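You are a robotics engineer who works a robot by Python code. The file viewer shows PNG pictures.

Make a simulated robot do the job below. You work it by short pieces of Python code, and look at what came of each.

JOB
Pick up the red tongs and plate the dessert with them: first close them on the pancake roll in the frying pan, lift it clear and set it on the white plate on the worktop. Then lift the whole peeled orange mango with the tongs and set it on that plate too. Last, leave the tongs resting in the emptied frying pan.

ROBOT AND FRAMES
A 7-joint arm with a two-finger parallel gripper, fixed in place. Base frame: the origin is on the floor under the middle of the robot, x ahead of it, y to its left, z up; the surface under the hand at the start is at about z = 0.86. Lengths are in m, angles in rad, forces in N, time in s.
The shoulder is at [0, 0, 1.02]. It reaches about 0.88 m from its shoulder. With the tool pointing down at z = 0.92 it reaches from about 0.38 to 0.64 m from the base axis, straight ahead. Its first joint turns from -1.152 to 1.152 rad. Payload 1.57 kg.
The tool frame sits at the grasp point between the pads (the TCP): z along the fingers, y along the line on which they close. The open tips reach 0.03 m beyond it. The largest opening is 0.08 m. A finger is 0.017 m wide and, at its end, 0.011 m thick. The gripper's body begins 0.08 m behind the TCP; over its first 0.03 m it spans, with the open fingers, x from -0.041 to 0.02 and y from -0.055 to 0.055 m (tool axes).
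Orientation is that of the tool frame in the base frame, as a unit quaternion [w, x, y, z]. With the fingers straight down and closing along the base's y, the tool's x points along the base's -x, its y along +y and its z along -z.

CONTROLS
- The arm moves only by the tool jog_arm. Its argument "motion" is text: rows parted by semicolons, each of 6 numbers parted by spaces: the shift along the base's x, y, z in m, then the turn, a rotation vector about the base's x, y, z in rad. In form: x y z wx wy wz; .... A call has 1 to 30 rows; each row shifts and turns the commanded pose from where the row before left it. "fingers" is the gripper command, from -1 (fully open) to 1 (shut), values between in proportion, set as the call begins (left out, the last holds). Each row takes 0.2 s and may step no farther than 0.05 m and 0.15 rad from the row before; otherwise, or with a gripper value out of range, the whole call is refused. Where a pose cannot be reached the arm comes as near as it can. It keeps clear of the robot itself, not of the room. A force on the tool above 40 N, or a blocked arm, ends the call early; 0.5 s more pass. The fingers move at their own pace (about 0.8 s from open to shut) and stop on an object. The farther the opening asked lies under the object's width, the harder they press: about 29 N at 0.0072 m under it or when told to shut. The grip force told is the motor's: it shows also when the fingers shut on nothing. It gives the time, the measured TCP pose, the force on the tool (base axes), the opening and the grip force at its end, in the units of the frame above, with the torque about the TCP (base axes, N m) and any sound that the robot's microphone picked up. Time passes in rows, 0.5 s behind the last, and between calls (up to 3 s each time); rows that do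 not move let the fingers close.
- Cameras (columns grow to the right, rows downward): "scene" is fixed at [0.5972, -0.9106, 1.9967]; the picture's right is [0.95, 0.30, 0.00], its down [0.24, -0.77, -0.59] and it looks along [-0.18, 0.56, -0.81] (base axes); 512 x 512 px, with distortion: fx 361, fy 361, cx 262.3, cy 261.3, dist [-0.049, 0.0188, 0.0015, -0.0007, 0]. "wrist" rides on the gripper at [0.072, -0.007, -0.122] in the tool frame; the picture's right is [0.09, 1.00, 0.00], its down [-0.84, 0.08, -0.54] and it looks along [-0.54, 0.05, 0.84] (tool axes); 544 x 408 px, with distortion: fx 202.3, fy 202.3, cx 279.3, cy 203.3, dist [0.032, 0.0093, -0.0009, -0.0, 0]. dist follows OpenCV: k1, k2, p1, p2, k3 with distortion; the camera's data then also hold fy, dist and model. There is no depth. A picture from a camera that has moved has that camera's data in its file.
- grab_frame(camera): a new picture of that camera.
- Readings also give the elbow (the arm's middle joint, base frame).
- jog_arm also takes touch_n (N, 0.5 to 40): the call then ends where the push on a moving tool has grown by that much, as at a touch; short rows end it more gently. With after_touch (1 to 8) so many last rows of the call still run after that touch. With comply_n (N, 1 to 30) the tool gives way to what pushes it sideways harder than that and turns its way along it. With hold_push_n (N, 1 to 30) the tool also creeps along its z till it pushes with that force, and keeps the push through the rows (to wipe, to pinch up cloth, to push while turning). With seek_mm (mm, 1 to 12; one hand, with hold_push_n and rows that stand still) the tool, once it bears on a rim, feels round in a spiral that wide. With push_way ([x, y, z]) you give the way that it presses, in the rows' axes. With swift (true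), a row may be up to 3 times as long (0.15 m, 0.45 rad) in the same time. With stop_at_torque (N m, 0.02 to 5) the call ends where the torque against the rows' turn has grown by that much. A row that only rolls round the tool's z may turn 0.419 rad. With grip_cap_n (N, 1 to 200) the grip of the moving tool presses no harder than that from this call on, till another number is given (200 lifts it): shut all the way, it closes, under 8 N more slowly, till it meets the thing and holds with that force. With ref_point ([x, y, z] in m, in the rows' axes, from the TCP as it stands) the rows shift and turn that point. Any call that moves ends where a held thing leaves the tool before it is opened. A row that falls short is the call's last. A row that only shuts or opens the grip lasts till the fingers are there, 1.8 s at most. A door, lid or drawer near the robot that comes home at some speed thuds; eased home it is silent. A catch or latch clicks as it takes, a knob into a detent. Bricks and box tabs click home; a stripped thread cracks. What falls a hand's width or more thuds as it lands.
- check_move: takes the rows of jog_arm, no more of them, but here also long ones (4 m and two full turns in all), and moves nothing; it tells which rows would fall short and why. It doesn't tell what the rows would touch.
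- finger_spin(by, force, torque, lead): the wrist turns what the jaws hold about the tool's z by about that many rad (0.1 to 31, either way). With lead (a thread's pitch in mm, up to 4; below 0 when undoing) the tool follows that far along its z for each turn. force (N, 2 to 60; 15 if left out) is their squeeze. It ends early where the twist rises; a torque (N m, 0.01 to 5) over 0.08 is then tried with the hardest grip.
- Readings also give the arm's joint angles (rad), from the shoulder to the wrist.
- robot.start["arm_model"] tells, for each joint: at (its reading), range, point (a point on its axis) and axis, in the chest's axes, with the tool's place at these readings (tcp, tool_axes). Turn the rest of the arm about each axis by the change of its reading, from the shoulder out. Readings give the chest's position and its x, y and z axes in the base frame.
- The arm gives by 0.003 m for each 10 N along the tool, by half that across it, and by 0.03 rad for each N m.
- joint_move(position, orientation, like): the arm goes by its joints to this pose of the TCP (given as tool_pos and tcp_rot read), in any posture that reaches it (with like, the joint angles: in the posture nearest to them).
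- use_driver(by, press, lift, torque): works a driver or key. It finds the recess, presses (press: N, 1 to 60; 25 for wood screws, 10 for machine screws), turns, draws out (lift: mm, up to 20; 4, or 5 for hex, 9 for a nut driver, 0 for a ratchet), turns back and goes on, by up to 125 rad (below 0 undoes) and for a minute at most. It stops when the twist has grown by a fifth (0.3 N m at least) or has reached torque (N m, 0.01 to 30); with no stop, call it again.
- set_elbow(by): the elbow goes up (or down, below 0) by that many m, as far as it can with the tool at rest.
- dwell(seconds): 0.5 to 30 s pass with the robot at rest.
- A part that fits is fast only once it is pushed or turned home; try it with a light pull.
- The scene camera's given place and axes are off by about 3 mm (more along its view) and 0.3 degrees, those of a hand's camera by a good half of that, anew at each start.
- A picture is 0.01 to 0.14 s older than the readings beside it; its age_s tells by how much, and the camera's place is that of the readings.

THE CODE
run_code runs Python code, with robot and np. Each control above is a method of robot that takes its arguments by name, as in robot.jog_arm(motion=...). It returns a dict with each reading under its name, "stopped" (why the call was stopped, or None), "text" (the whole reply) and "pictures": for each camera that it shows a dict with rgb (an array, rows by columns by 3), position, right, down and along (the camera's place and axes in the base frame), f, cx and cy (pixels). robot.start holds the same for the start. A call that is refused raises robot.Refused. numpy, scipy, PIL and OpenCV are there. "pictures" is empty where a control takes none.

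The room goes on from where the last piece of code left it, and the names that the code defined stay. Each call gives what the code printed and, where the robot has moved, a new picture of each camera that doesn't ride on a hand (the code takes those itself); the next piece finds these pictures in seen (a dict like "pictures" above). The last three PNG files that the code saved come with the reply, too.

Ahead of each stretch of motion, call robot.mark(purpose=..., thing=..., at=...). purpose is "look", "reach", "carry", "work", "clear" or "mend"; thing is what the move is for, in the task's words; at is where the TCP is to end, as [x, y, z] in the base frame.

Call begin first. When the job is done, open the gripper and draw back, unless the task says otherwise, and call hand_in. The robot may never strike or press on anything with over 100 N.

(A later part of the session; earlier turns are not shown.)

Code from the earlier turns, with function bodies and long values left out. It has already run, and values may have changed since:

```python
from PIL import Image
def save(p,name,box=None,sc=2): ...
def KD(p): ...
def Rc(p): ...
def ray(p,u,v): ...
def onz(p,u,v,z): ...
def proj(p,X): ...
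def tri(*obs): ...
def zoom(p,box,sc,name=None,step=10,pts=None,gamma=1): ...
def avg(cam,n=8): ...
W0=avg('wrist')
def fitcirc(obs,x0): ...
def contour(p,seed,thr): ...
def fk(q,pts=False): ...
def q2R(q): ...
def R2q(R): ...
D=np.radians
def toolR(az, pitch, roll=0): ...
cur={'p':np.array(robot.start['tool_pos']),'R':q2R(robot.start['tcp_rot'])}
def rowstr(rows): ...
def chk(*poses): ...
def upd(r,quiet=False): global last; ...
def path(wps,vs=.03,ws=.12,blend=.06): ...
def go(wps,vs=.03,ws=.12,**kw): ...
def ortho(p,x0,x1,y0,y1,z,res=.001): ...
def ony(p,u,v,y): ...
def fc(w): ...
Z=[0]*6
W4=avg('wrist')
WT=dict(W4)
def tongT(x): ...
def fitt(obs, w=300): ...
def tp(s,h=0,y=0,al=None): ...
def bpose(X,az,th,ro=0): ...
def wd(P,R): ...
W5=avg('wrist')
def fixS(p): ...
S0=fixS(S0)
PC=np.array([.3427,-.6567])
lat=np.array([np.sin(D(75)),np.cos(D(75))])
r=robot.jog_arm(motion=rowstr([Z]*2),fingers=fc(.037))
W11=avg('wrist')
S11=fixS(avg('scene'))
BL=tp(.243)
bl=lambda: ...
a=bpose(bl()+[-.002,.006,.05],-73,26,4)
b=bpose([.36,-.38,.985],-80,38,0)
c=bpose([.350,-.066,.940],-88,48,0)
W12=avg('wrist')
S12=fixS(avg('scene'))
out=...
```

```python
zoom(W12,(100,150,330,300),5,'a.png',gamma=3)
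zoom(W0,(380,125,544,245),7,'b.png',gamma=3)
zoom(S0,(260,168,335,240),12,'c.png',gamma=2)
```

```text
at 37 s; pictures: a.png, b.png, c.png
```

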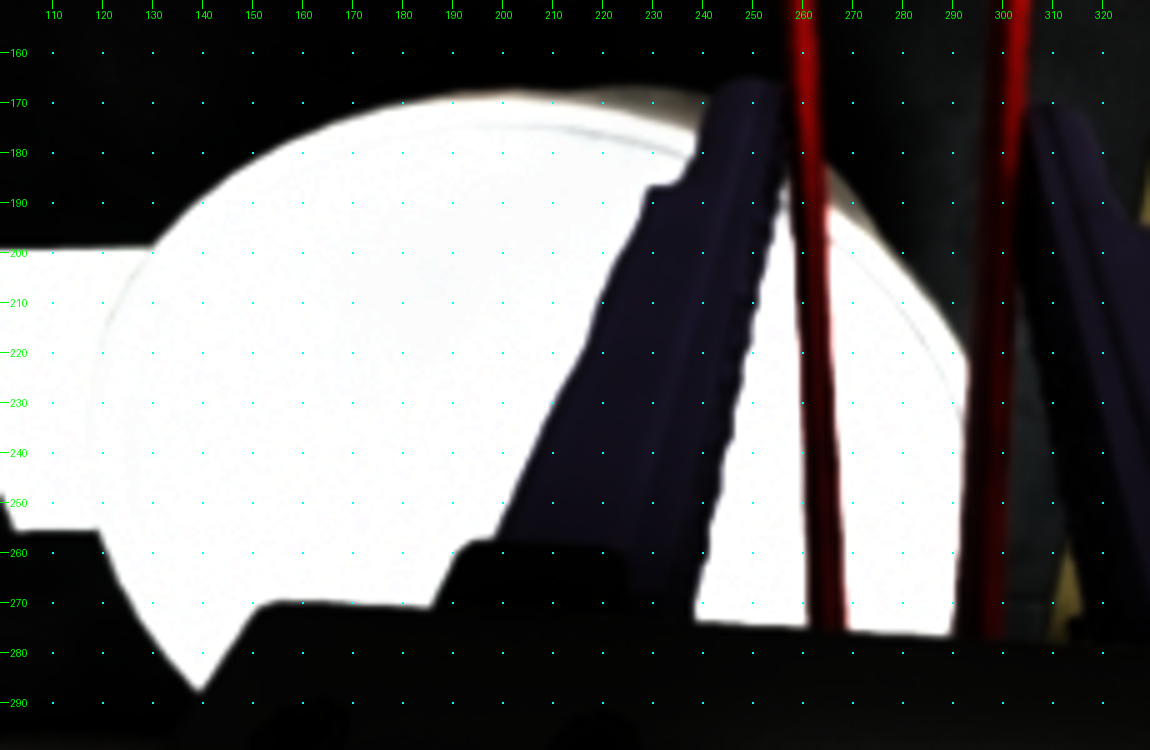

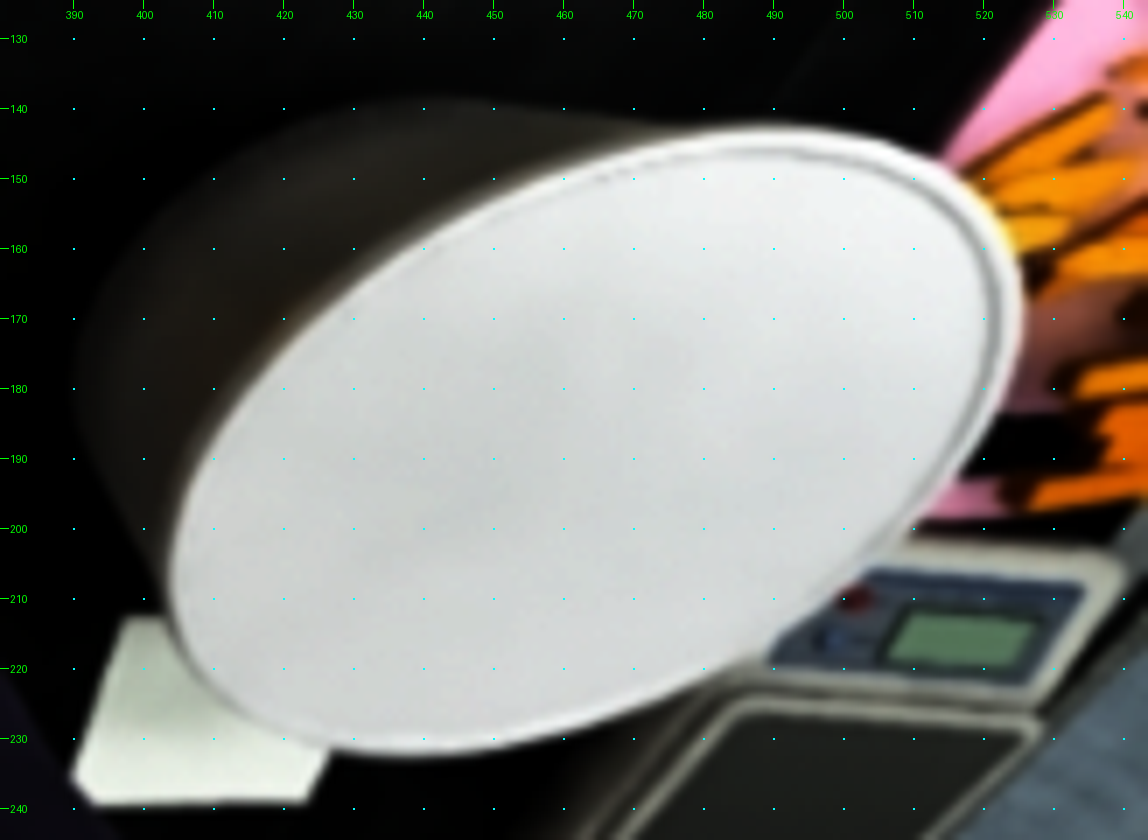

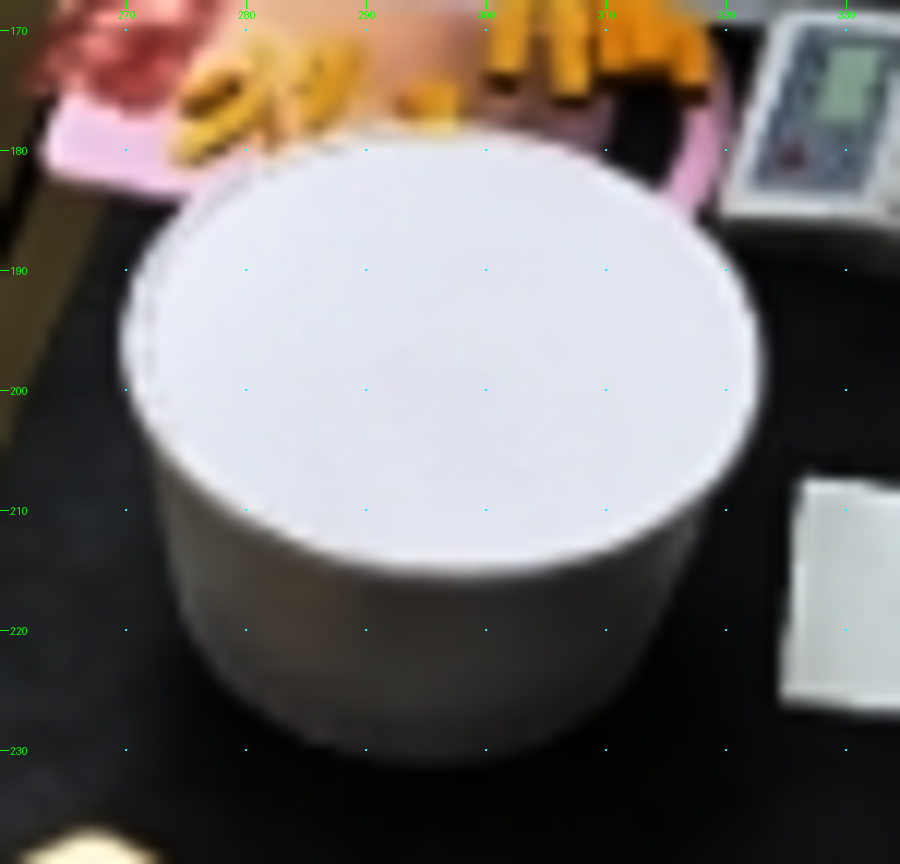

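```python
ob=[(W12,*q) for q in [(130,198.5),(150,181.3),(180,170),(200,168),(220,170.5),(238,176),(266,191),(280,202.5),(292.5,219.5),(119.5,256),(128,275),(139,288),(120,214)]]+[(W0,*q) for q in [(403,207),(409,187),(420,172),(440,157),(470,144.5),(490,142),(515,149),(526,168),(516,194),(480,221),(440,233),(415,227.5)]]+[(S0,*q) for q in [(269.4,196),(274,206.3),(285,213.6),(297,215.8),(310,213.5),(320,206.3),(323.3,197),(318,186.5),(296,178.3)]]
BW,e=fitcirc(ob,[.4,.1,1,.1]);print(BW,e)
pts=[tp(s,-.009,sg*(.008+.115*s)) for s in np.linspace(-.02,.2,45) for sg in(-1,1)]+[[x,sg*y,z] for x in(-.011,.011) for y in(.021,.034) for z in np.linspace(-.06,.03,19) for sg in(-1,1)]
pts=np.array(pts)
def clr(P,R):
    X=pts@R.T+P;dr=np.linalg.norm(X[:,:2]-BW[:2],axis=1)-BW[3]+np.maximum(0,BW[2]-.01-X[:,2])*.15;dz=X[:,2]-BW[2]-.003
    return round(float(np.where((dr>0)&(dz>0),np.hypot(dr,dz),np.maximum(dr,dz)).min()),4)
for th in (42,45,48,52,56):
    print(th,[clr(*bpose([.35,y,.886],-89,th)) for y in (-.04,-.05,-.06,-.07)])
MP=PC-lat*.028
for th in (45,48,52):
  for az in (-78,-74):
    a=bpose([*MP+[-.008,.03],.935],az,th);b=bpose([*MP+[-.003,.012],.893],az,th);print(th,az,wd(*a),wd(*b),chk(bpose([.34,-.35,.97],-82,th),a,b)['text'])
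```

```text
[0.4135 0.1423 0.9783 0.1082] 0.003982883773691465
42 [-0.0213, -0.0165, -0.011, -0.0028]
45 [-0.0158, -0.0135, -0.0061, 0.0017]
48 [-0.0105, -0.0099, -0.0013, 0.0074]
52 [-0.0038, -0.0038, 0.005, 0.0146]
56 [0.0024, 0.0032, 0.012, 0.0216]
45 -78 0.608 0.61 every row is in reach
45 -74 0.606 0.607 every row is in reach
48 -78 0.626 0.628 every row is in reach
48 -74 0.624 0.626 every row is in reach
52 -78 0.65 0.652 every row is in reach
52 -74 0.649 0.65 every row is in reach
at 37 s; pictures: scene
```

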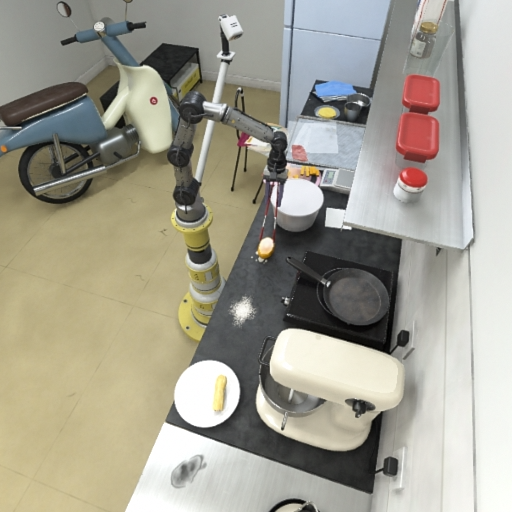

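```python
BL=tp(.243,y=-.0045)
pre=bpose([.350,-.033,.922],-91.5,58);g=bpose([.350,-.055,.886],-91.5,58)
rows,ps=path([pre],vs=.012,ws=.04);print([clr(*p) for p in ps],clr(*g))
robot.mark(purpose='reach',thing='whole peeled orange mango',at=g[0].tolist())
go([pre],vs=.012,ws=.04,fingers=fc(.0426))
W13=avg('wrist');zoom(W13,(225,0,345,190),6,'a.png',gamma=.8)
S13=fixS(avg('scene'));zoom(S13,(230,180,320,270),10,'c.png')
```

```text
[0.0398, 0.0389, 0.0367, 0.0333, 0.0298, 0.0263, 0.0237, 0.0227] 0.013
time: 38.5
tool_pos: [0.3497, 0.0378, 1.0547]
tcp_rot: [-0.003, -0.699, 0.715, -0.006]
ft_force: [0.2, -0.7, -0.2]
ft_torque: [0.0, 0.01, 0.02]
gripper_width: 0.0426
finger_force: 1.9
joint angles: [-0.119, 0.045, 0.178, 1.805, -0.016, 1.112, -1.422]
elbow: [0.0735, 0.0095, 1.3794]
joints allow a turn about the tool's z of: [4.363, -1.571]
chest position: [-0.0004, -0.0004, 1.0197]
chest axes: [[1.0, 0.0, 0.0], [0.0, 1.0, 0.0], [0.0, 0.0, 1.0]]
rows 7 err [ 0.0029 -0.0012  0.0019] [-0.0006 -0.0044  0.0036]
at 39 s; pictures: scene, a.png, c.png
```

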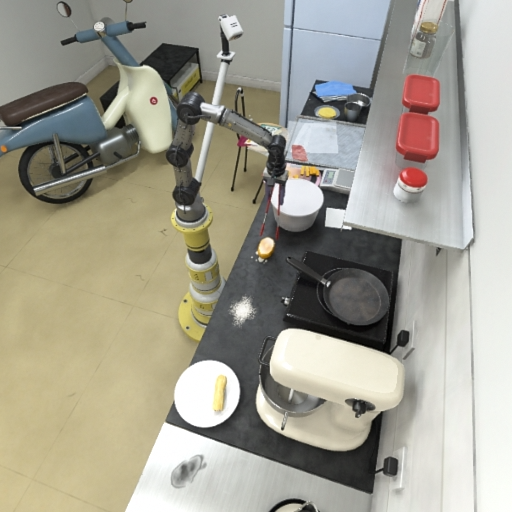

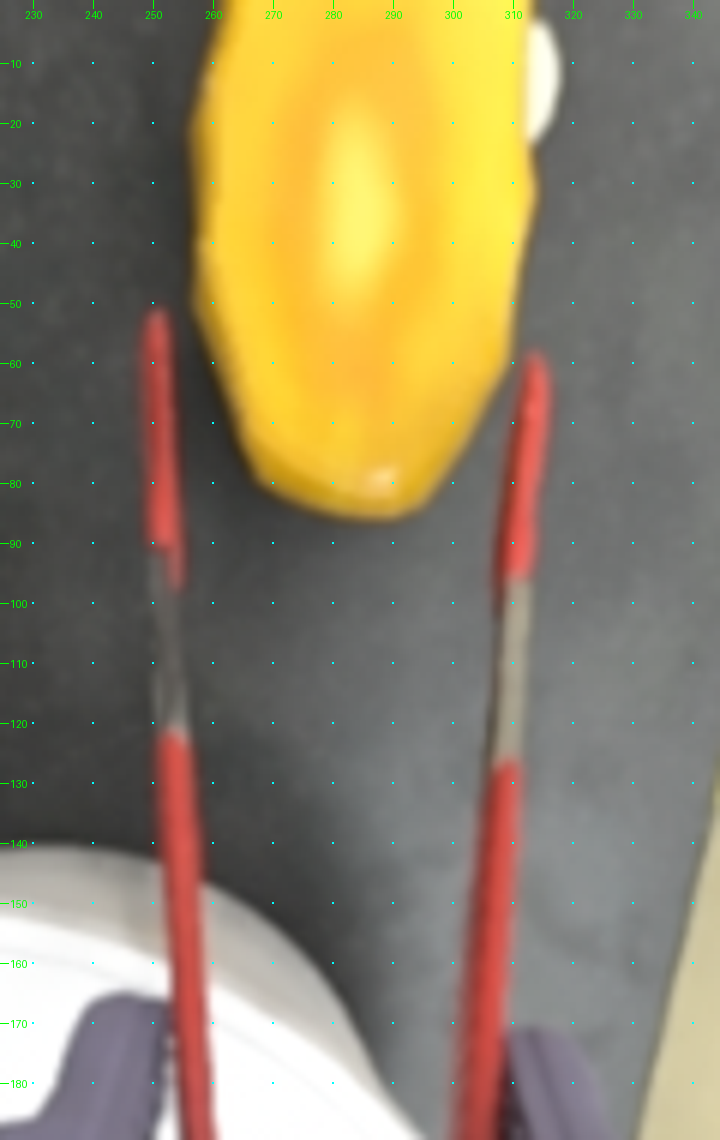

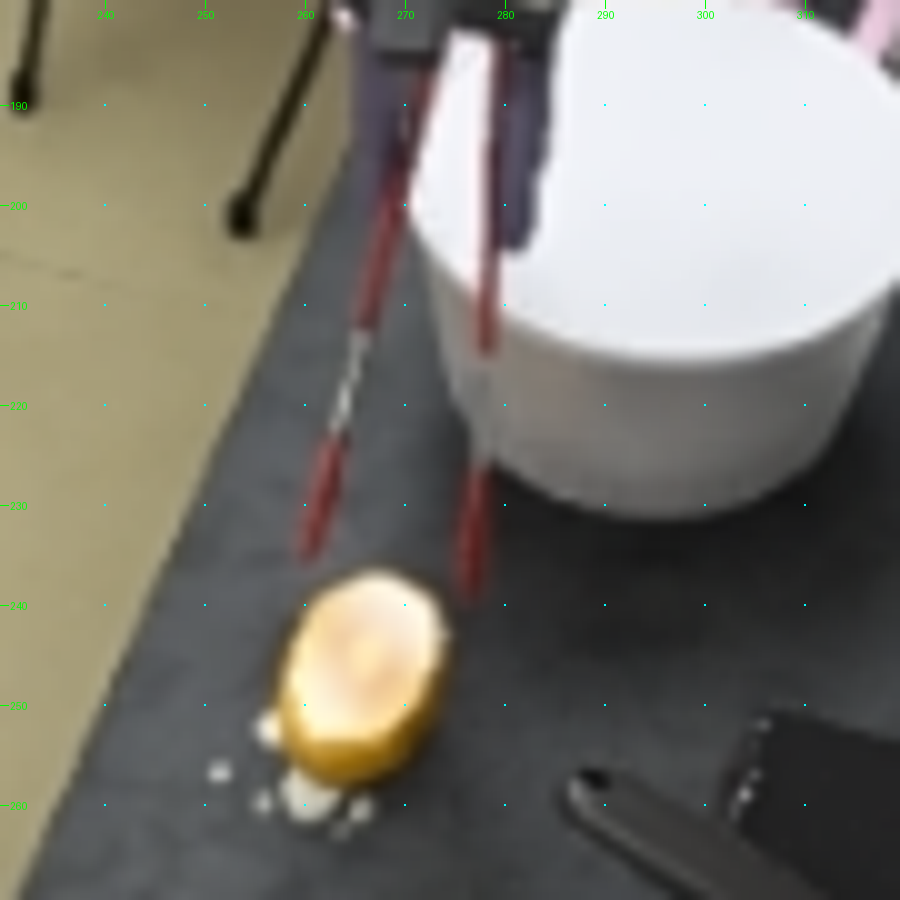

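```python
L=[(261.5,0),(258.5,13),(256.3,22),(256.8,36),(256.6,50),(260,61),(267,80)];Rr=[(313,0),(312.5,13),(312.7,23),(314,31),(311.3,44),(309,61),(295,83)]
for z in (.878,.888):
    print(z,[tuple(onz(W13,*q,z)[:2].round(4).tolist()) for q in L]);print(z,[tuple(onz(W13,*q,z)[:2].round(4).tolist()) for q in Rr])
for q in ((250.6,51),(313.7,58)):
    t=onz(WT,*q,.142);print(t,cur['p']+cur['R']@t)
for q in ((251.3,90.3),(311,95.6)):
    t=onz(WT,*q,.099);print(t,cur['p']+cur['R']@t)
for n,a,c in [('se L',(262.8,223),(311,95.6)),('se R',(277.3,226),(251.3,90.3)),('ss L',(266,212.5),(309,126)),('ss R',(278.2,215),(253.3,121.5)),('tipL',(260.2,235.7),(313.7,58)),('tipR',(276.7,239.3),(250.6,51))]:
    X,e=tri((S13,*a),(W13,*c));print(n,X,(X-cur['p'])@cur['R'],e)
print(bl())
```

```text
0.878 [(0.3765, -0.0938), (0.3796, -0.0841), (0.382, -0.077), (0.3815, -0.0657), (0.3817, -0.0535), (0.3776, -0.0436), (0.3686, -0.0253)]
0.878 [(0.3228, -0.0973), (0.3217, -0.0879), (0.3202, -0.0803), (0.3177, -0.074), (0.3189, -0.063), (0.3192, -0.0475), (0.3334, -0.0246)]
0.888 [(0.3758, -0.0917), (0.3788, -0.0823), (0.381, -0.0755), (0.3805, -0.0645), (0.3807, -0.0527), (0.3768, -0.0432), (0.3681, -0.0256)]
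0.888 [(0.3238, -0.0951), (0.3228, -0.086), (0.3213, -0.0787), (0.3189, -0.0726), (0.3201, -0.062), (0.3203, -0.047), (0.334, -0.0248)]
[ 0.0877 -0.0384  0.142 ] [ 0.3867 -0.0526  0.914 ]
[0.0882 0.0276 0.142 ] [ 0.3207 -0.0515  0.9137]
[ 0.0565 -0.0324  0.099 ] [ 0.3813 -0.0207  0.9566]
[0.0575 0.0249 0.099 ] [ 0.3239 -0.0203  0.9563]
se L [ 0.3215 -0.0171  0.9531] [0.0543 0.0274 0.1022] [0.0001, 0.0001]
se R [ 0.3794 -0.0177  0.9559] [ 0.0535 -0.0305  0.0997] [0.0003, 0.0003]
ss L [0.3265 0.0032 0.9932] [0.0344 0.0226 0.0619] [0.0011, 0.0011]
ss R [0.3745 0.0031 0.994 ] [ 0.0333 -0.0253  0.0612] [0.0014, 0.0014]
tipL [ 0.3195 -0.0484  0.9119] [0.085  0.0289 0.1438] [0.001, 0.001]
tipR [ 0.386  -0.049   0.9143] [ 0.0842 -0.0376  0.1417] [0.0017, 0.0017]
[ 0.3537 -0.0343  0.9239]
at 39 s; pictures: none, as the robot has not moved
```

```python
robot.mark(purpose='reach',thing='whole peeled orange mango',at=g[0].tolist())
go([(cur['p']+[-.0028,-.004,-.006],cur['R']),(cur['p']+[-.003,-.0125,-.02],cur['R'])],vs=.005,touch_n=2.5)
print(bl())
W14=avg('wrist');zoom(W14,(225,0,345,140),8,'a.png',gamma=.8)
S14=fixS(avg('scene'));zoom(S14,(230,180,320,270),10,'c.png')
```

```text
time: 40.2
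tool_pos: [0.3455, 0.0253, 1.0344]
tcp_rot: [-0.003, -0.699, 0.715, -0.006]
ft_force: [0.3, -0.3, 0.5]
ft_torque: [0.04, 0.01, -0.05]
gripper_width: 0.0426
finger_force: 1.6
joint angles: [-0.084, 0.038, 0.211, 1.848, -0.017, 1.042, -1.456]
elbow: [0.0792, 0.006, 1.376]
joints allow a turn about the tool's z of: [4.363, -1.396]
chest position: [-0.0004, -0.0004, 1.0197]
chest axes: [[1.0, 0.0, 0.0], [0.0, 1.0, 0.0], [0.0, 0.0, 1.0]]
rows 7 err [-0.0012  0.     -0.0003] [0. 0. 0.]
[ 0.3495 -0.0468  0.9036]
at 40 s; pictures: scene, a.png, c.png
```

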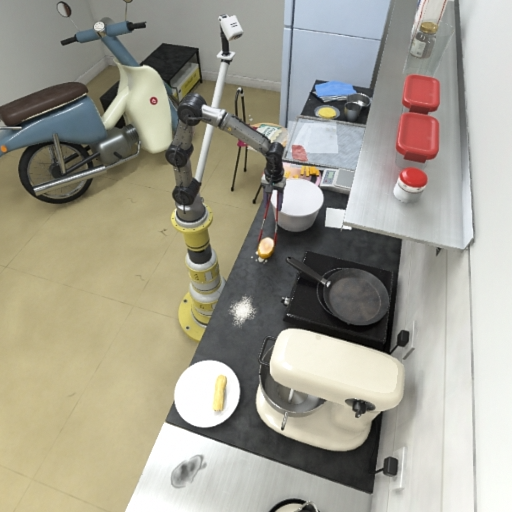

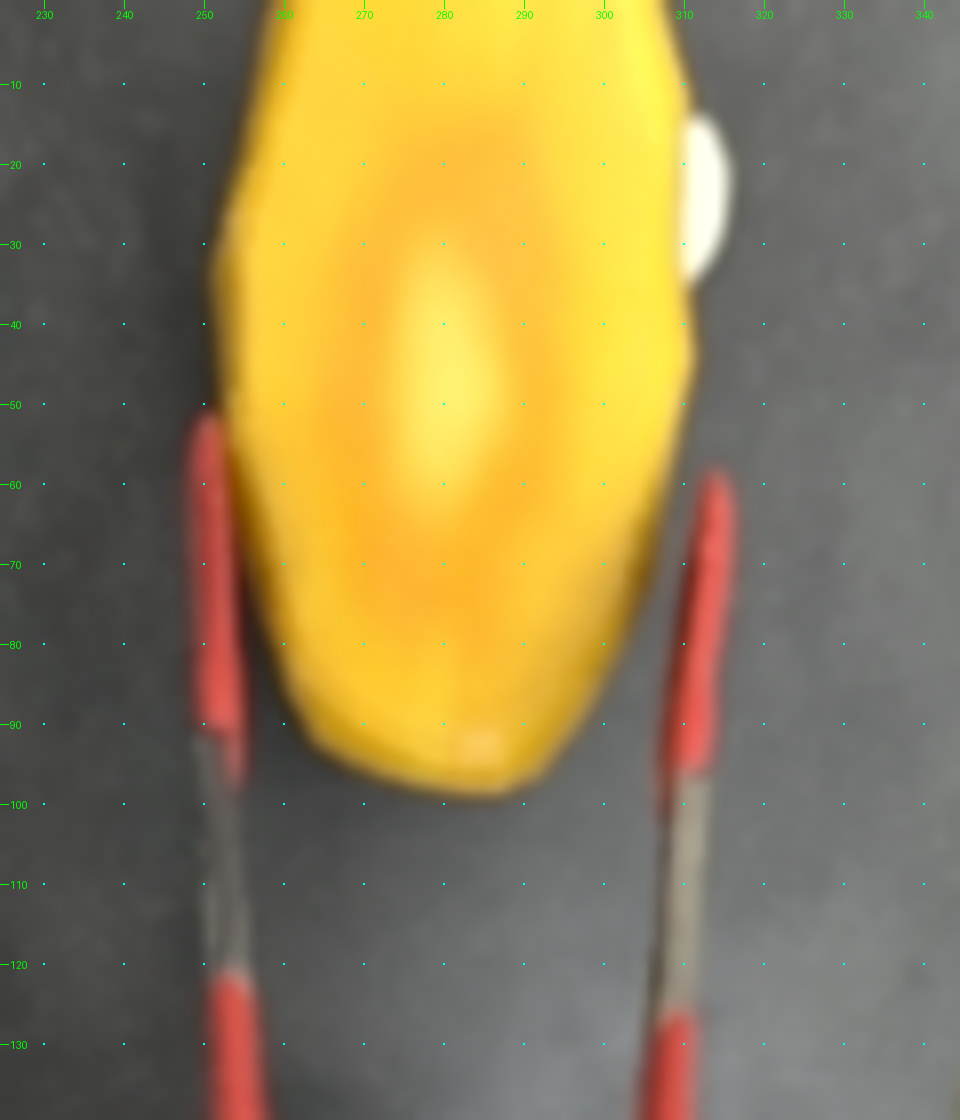

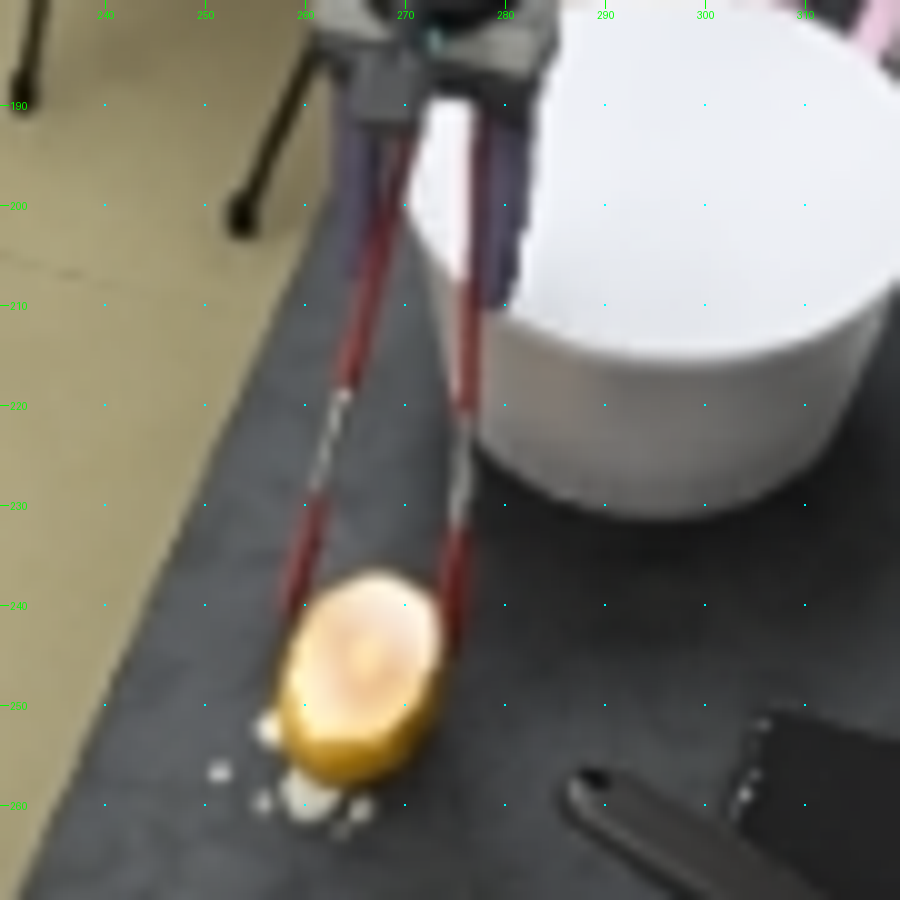

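```python
r=robot.jog_arm(motion=rowstr([[.0003,-.0015,-.0025,0,0,0]]*4+[Z]*2),touch_n=3);upd(r);print(bl())
W15=avg('wrist');zoom(W15,(225,0,345,140),8,'a.png',gamma=.8)
S15=fixS(avg('scene'));zoom(S15,(230,180,320,270),10,'c.png')
```

```text
time: 41.6
tool_pos: [0.3488, 0.0195, 1.0241]
tcp_rot: [-0.003, -0.699, 0.715, -0.006]
ft_force: [0.5, 0.7, 0.1]
mean force: [-0.02, -0.35, 0.12]
ft_torque: [0.03, -0.02, 0.0]
gripper_width: 0.0426
finger_force: 2.6
joint angles: [-0.065, 0.049, 0.225, 1.855, -0.017, 1.011, -1.473]
elbow: [0.0895, 0.0049, 1.3746]
joints allow a turn about the tool's z of: [4.363, -1.396]
chest position: [-0.0004, -0.0004, 1.0197]
chest axes: [[1.0, 0.0, 0.0], [0.0, 1.0, 0.0], [0.0, 0.0, 1.0]]
[ 0.3528 -0.0526  0.8933]
at 42 s; pictures: scene, a.png, c.png
```

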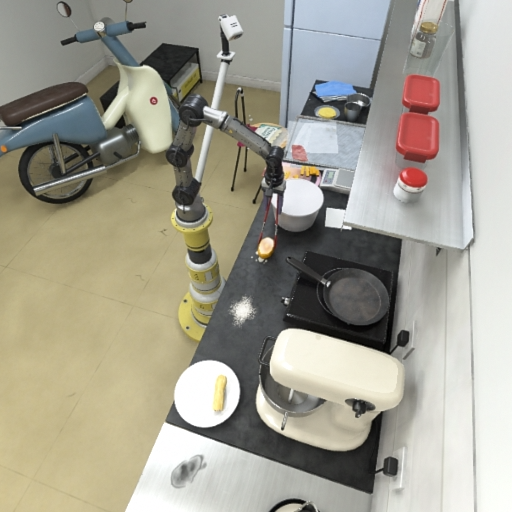

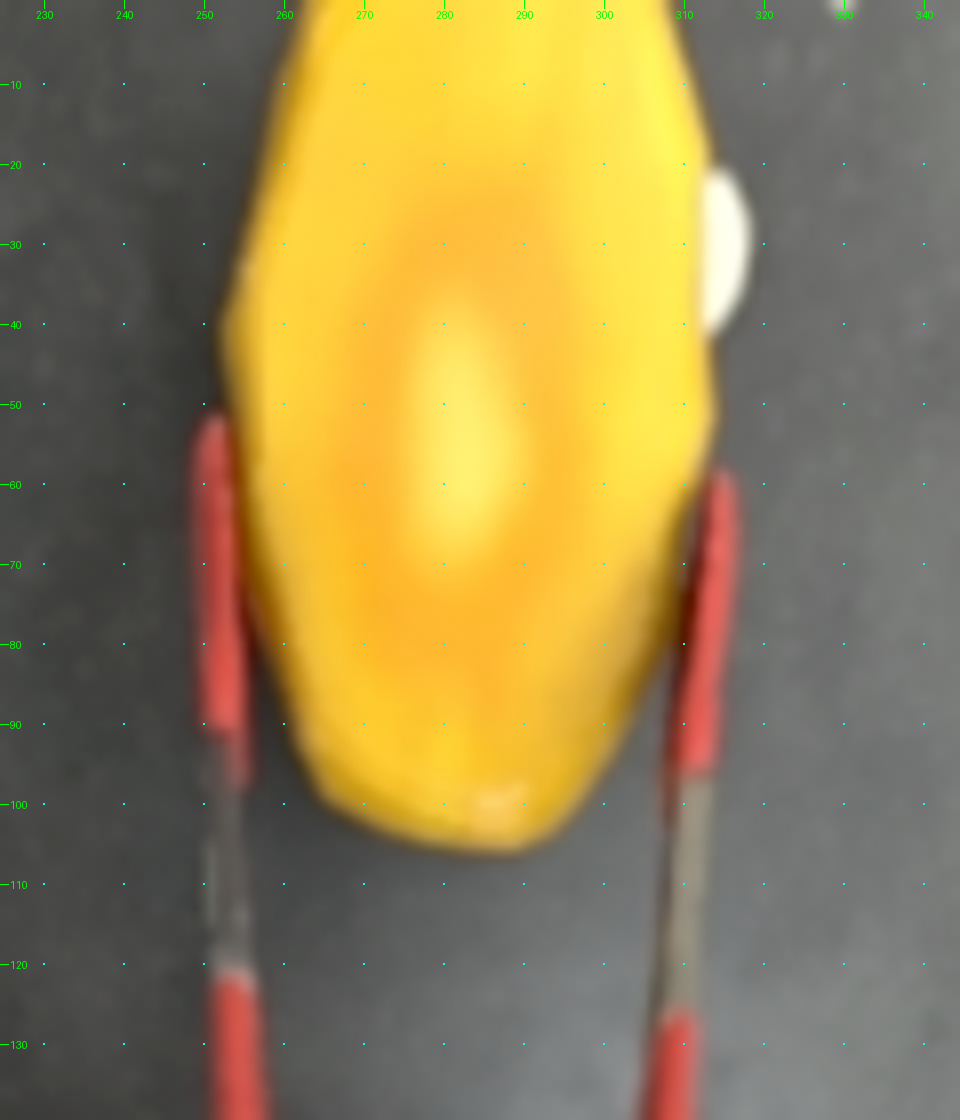

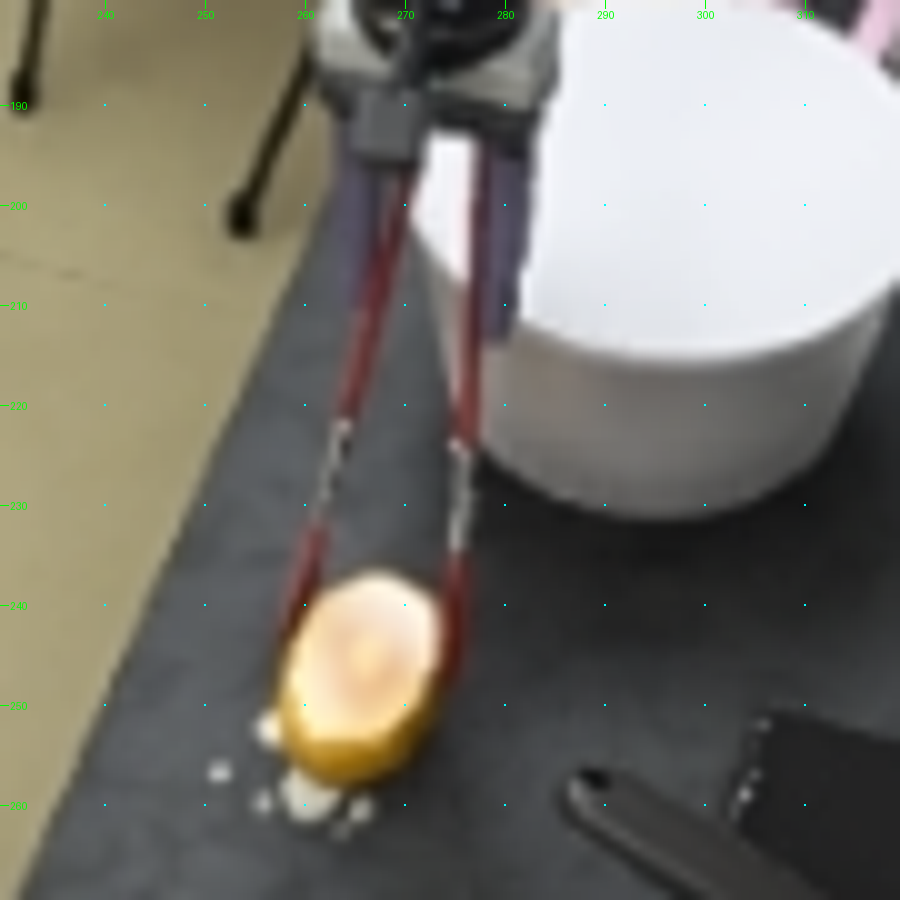

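```python
r=robot.jog_arm(motion=rowstr([[-.0003,-.0027,-.0012,0,0,0]]*6+[Z]*2),touch_n=3);upd(r);print(bl())
W16=avg('wrist');zoom(W16,(225,0,345,140),8,'a.png',gamma=.8)
S16=fixS(avg('scene'));zoom(S16,(230,180,320,270),10,'c.png')
```

```text
time: 43.4
tool_pos: [0.3461, 0.0078, 1.0195]
tcp_rot: [-0.005, -0.699, 0.715, -0.006]
ft_force: [0.5, -0.1, -0.6]
ft_torque: [0.02, 0.0, 0.01]
gripper_width: 0.0431
finger_force: 2.5
joint angles: [-0.031, 0.042, 0.236, 1.869, -0.017, 0.993, -1.506]
elbow: [0.087, 0.0053, 1.3726]
joints allow a turn about the tool's z of: [4.363, -1.396]
chest position: [-0.0004, -0.0004, 1.0197]
chest axes: [[1.0, 0.0, 0.0], [0.0, 1.0, 0.0], [0.0, 0.0, 1.0]]
stopped in row 7: the force on the tool changed by as much as was asked; the commanded pose now lies on the row's line, as far along as the tool got
[ 0.3498 -0.0647  0.8889]
at 43 s; pictures: scene, a.png, c.png
```

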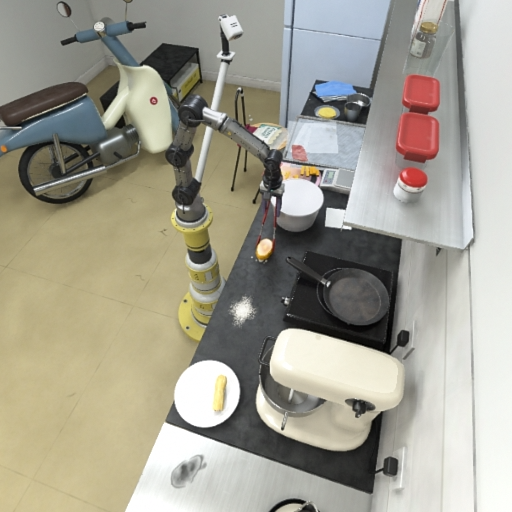

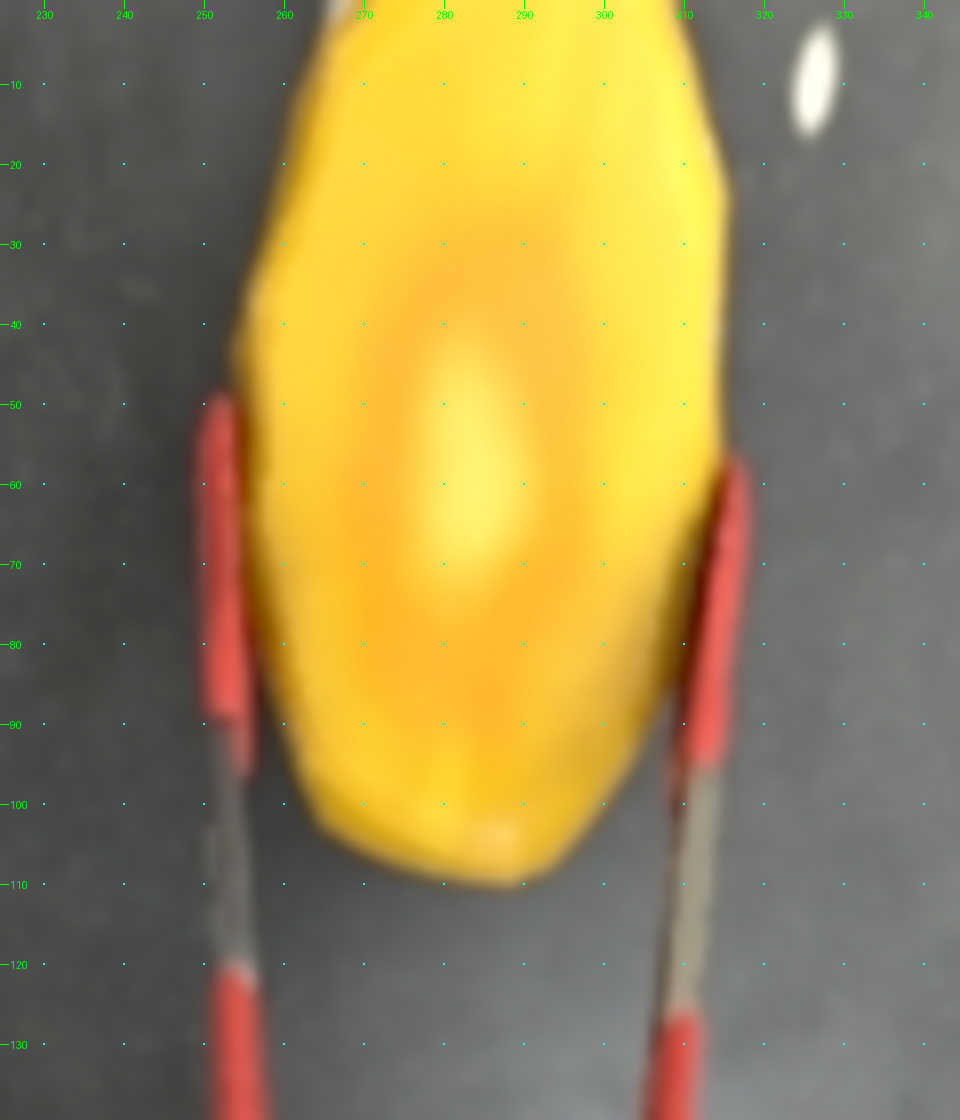

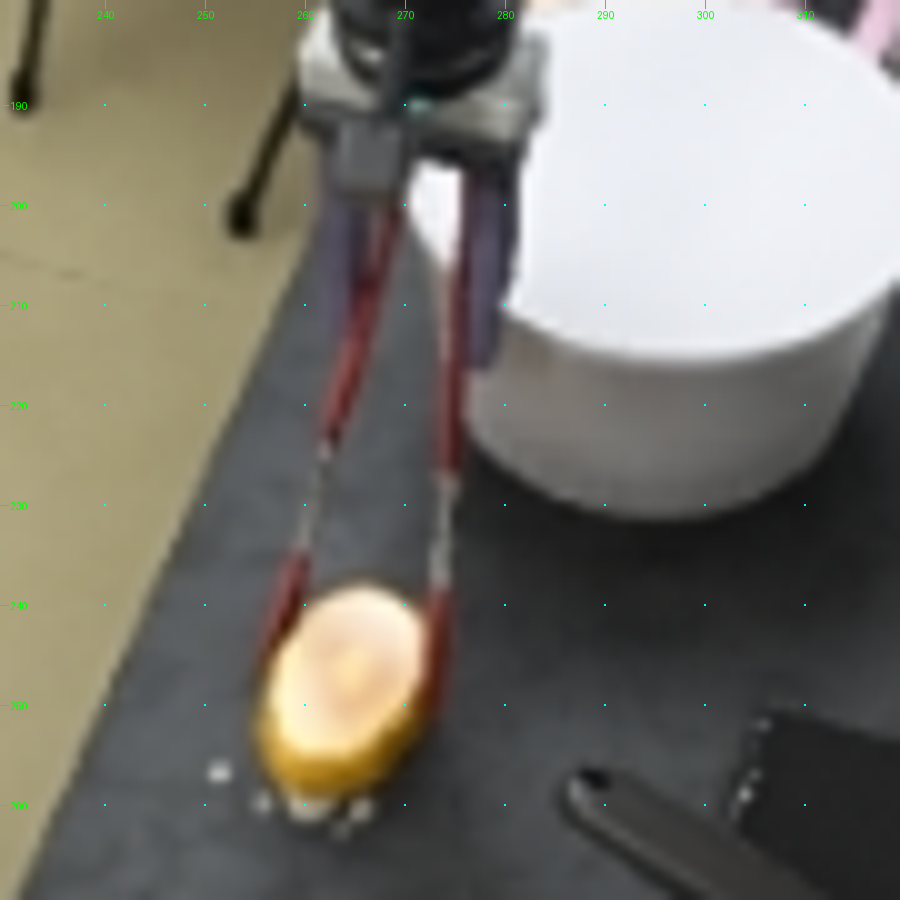

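```python
robot.mark(purpose='work',thing='whole peeled orange mango',at=cur['p'].tolist())
r=robot.jog_arm(motion=rowstr([[0,0,-.0006,0,0,0]]*2+[Z]*5),fingers=1,grip_cap_n=12);upd(r);print(bl())
W17=avg('wrist');zoom(W17,(225,0,345,140),8,'a.png',gamma=.8)
S17=fixS(avg('scene'));zoom(S17,(230,180,320,270),10,'c.png')
```

```text
time: 45.2
tool_pos: [0.3462, 0.0079, 1.019]
tcp_rot: [-0.003, -0.699, 0.715, -0.006]
ft_force: [0.3, -0.2, -0.3]
mean force: [-0.2, 0.26, 0.02]
ft_torque: [-0.02, 0.01, -0.02]
gripper_width: 0.0411
finger_force: 9.5
joint angles: [-0.031, 0.042, 0.236, 1.871, -0.017, 0.991, -1.506]
elbow: [0.0876, 0.0016, 1.3745]
joints allow a turn about the tool's z of: [4.363, -1.396]
chest position: [-0.0004, -0.0004, 1.0197]
chest axes: [[1.0, 0.0, 0.0], [0.0, 1.0, 0.0], [0.0, 0.0, 1.0]]
[ 0.3502 -0.0642  0.8882]
at 45 s; pictures: scene, a.png, c.png
```

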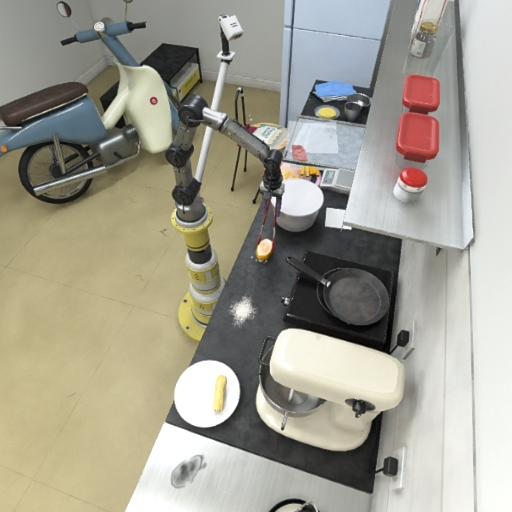

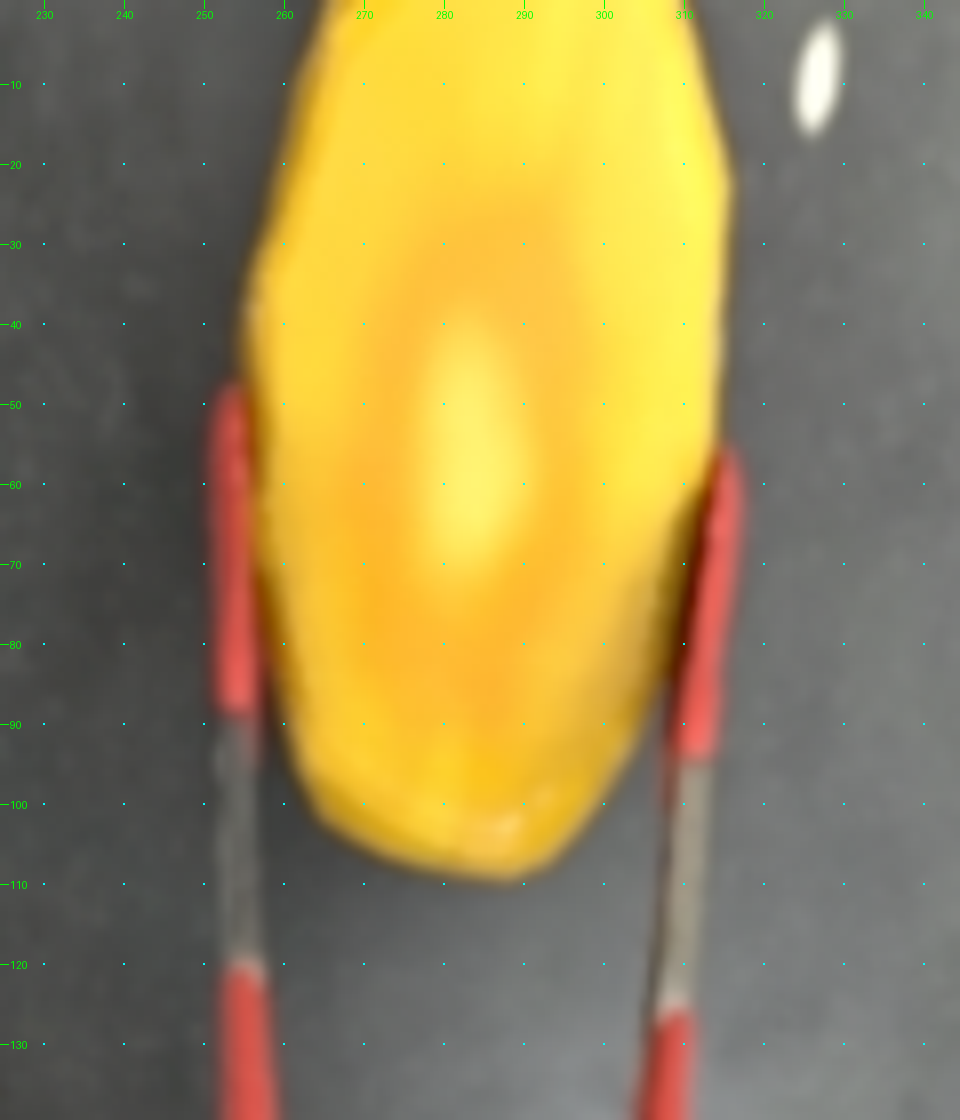

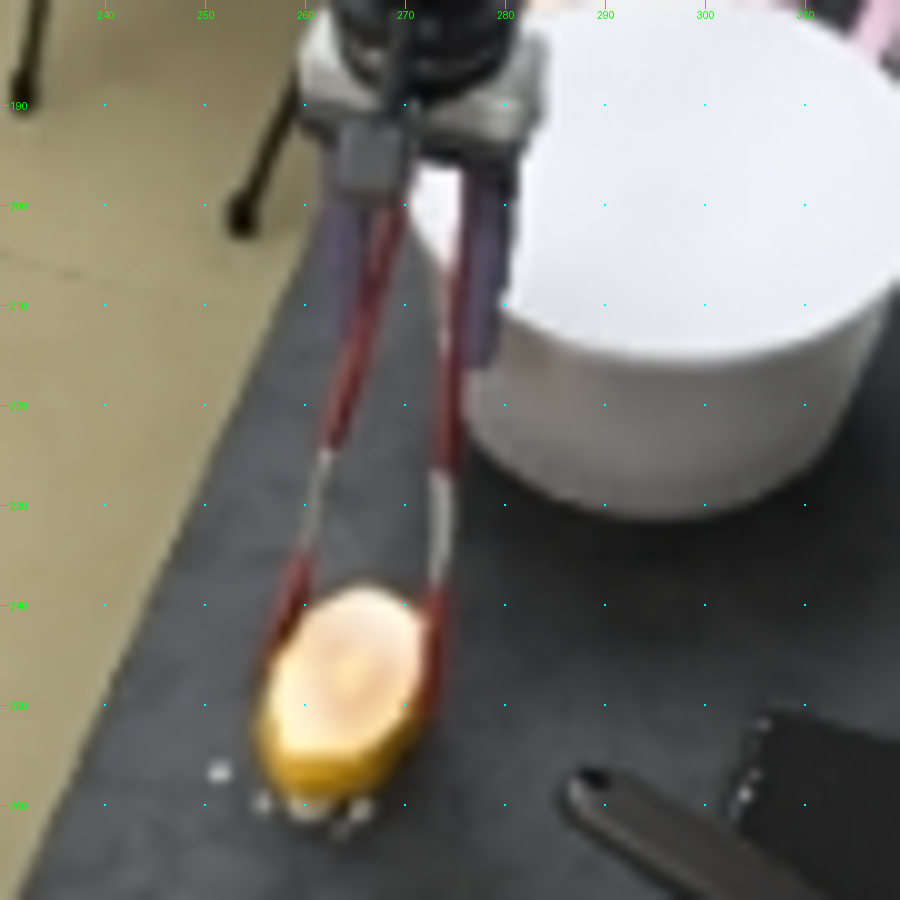

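```python
robot.mark(purpose='carry',thing='whole peeled orange mango',at=(cur['p']+[0,-.003,.022]).tolist())
r=robot.jog_arm(motion=rowstr([Z]*2+[[0,0,.002,0,0,0],[0,0,.003,0,0,0],[0,0,.004,0,0,0],[0,-.001,.005,0,0,0],[0,-.001,.005,0,0,0],[0,-.001,.003,0,0,0]]+[Z]*2),fingers=1,grip_cap_n=18);upd(r);print(bl())
W18=avg('wrist');zoom(W18,(225,0,345,140),8,'a.png',gamma=.8)
S18=fixS(avg('scene'));zoom(S18,(230,180,320,270),10,'c.png')
```

```text
time: 47.3
tool_pos: [0.3452, 0.0055, 1.0411]
tcp_rot: [-0.002, -0.699, 0.715, -0.005]
ft_force: [0.3, 0.2, -0.5]
mean force: [0.23, -0.08, -0.01]
ft_torque: [0.11, -0.01, 0.04]
gripper_width: 0.0395
finger_force: 15.9
joint angles: [-0.023, 0.03, 0.206, 1.84, -0.012, 1.063, -1.518]
elbow: [0.0788, 0.0026, 1.3763]
joints allow a turn about the tool's z of: [4.538, -1.396]
chest position: [-0.0004, -0.0004, 1.0197]
chest axes: [[1.0, 0.0, 0.0], [0.0, 1.0, 0.0], [0.0, 0.0, 1.0]]
[ 0.3492 -0.0662  0.9101]
at 47 s; pictures: scene, a.png, c.png
```

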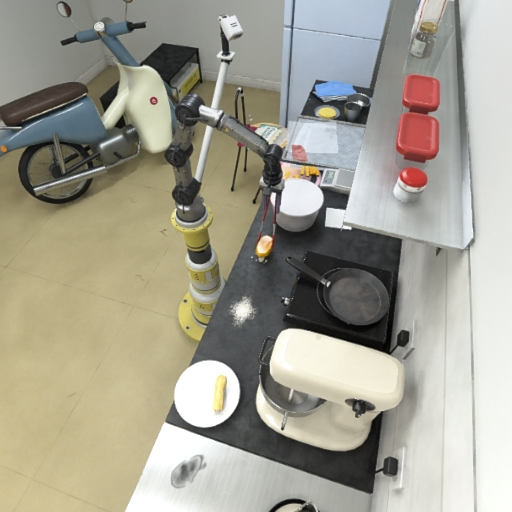

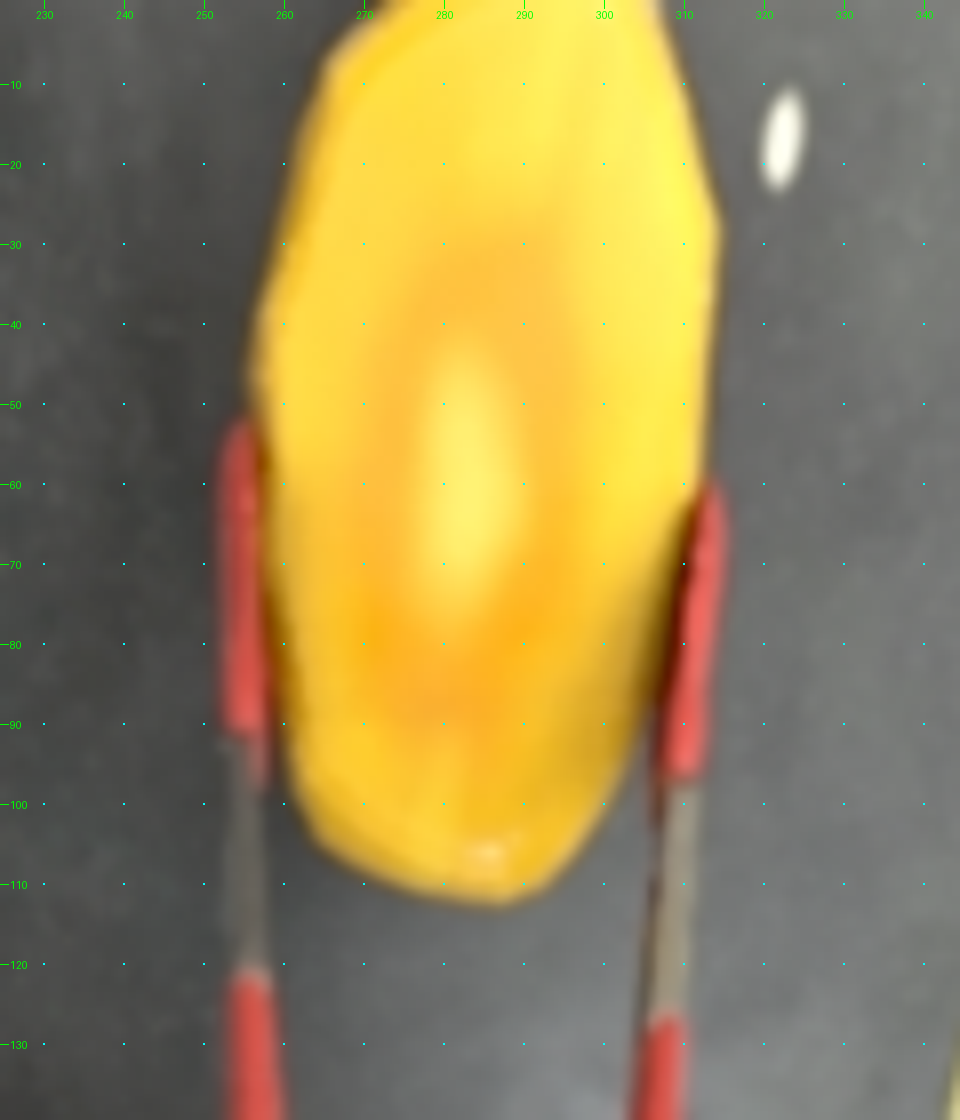

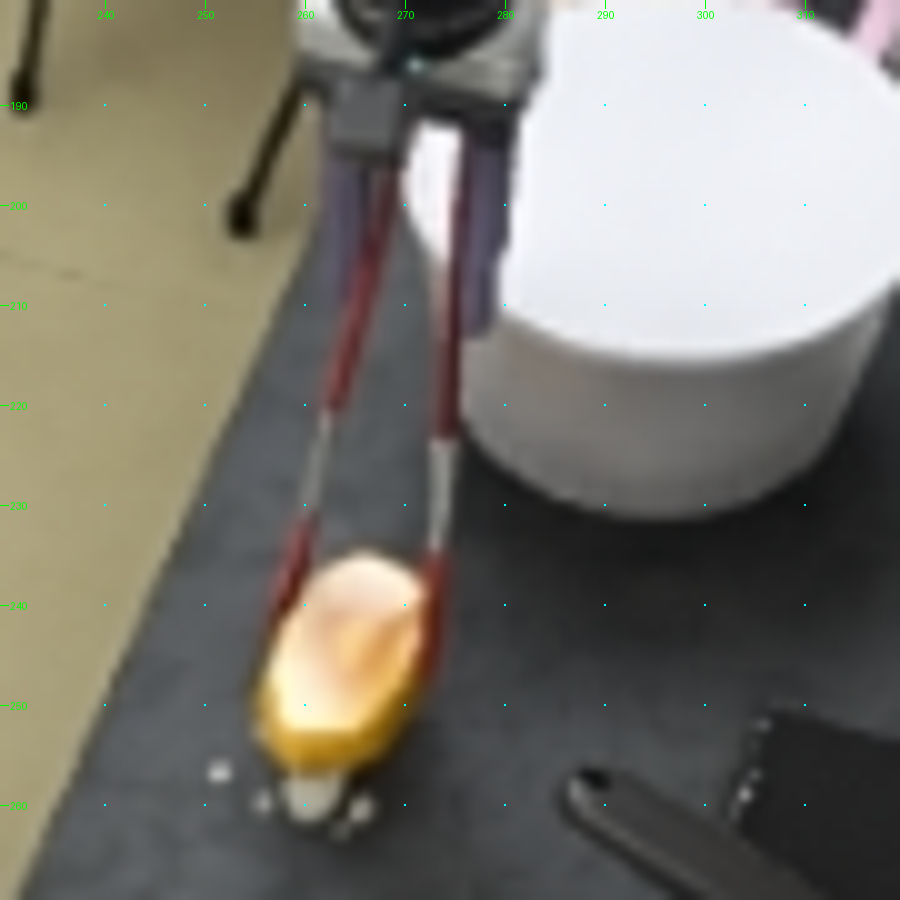

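```python
rgb=S18['rgb'].astype(int);m=(rgb[...,0]-rgb[...,2]>45);m[:368]=0;m[418:]=0;m[:,:205]=0;m[:,232:]=0
vs_,us_=np.nonzero(m);X=np.array([onz(S18,u,v,.882) for u,v in zip(us_,vs_)])[:,:2]
c0=X.mean(0);U,Sg,Vt=np.linalg.svd(X-c0,full_matrices=False);print(c0,np.degrees(np.arctan2(Vt[0,1],Vt[0,0])),((X-c0)@Vt.T).min(0),((X-c0)@Vt.T).max(0),(c0-PC)@lat)
print(tri((S18,264.5,244),(W18,283,61)),bl())
azm=-76;fm=np.array([np.cos(D(azm)),np.sin(D(azm))]);MP=PC-lat*.029
BP=MP-fm*.012;print(MP,BP)
for th in (50,52,54):
    a=bpose([*(BP-fm*.008),.925],azm,th);b=bpose([*BP,.893],azm,th);print(th,wd(*a),wd(*b),chk(bpose([.335,-.35,.945],-83,55),a,b)['text'])
zoom(S18,(160,345,260,440),8,'c.png',gamma=2,pts=[[*(MP+fm*.048*np.cos(t)+lat*.031*np.sin(t)),.88] for t in np.linspace(0,6.28,30)])
```

```text
[ 0.3806 -0.6492] -75.74598982594819 [-0.0542 -0.0171] [0.0509 0.0163] 0.03856646059264999
(array([ 0.3478, -0.0767,  0.9041]), [0.0008, 0.0008]) [ 0.3492 -0.0662  0.9101]
[ 0.3147 -0.6642] [ 0.3118 -0.6526]
50 0.642 0.638 every row is in reach
52 0.654 0.65 every row is in reach
54 0.667 0.663 every row is in reach
at 47 s; pictures: scene, c.png
```

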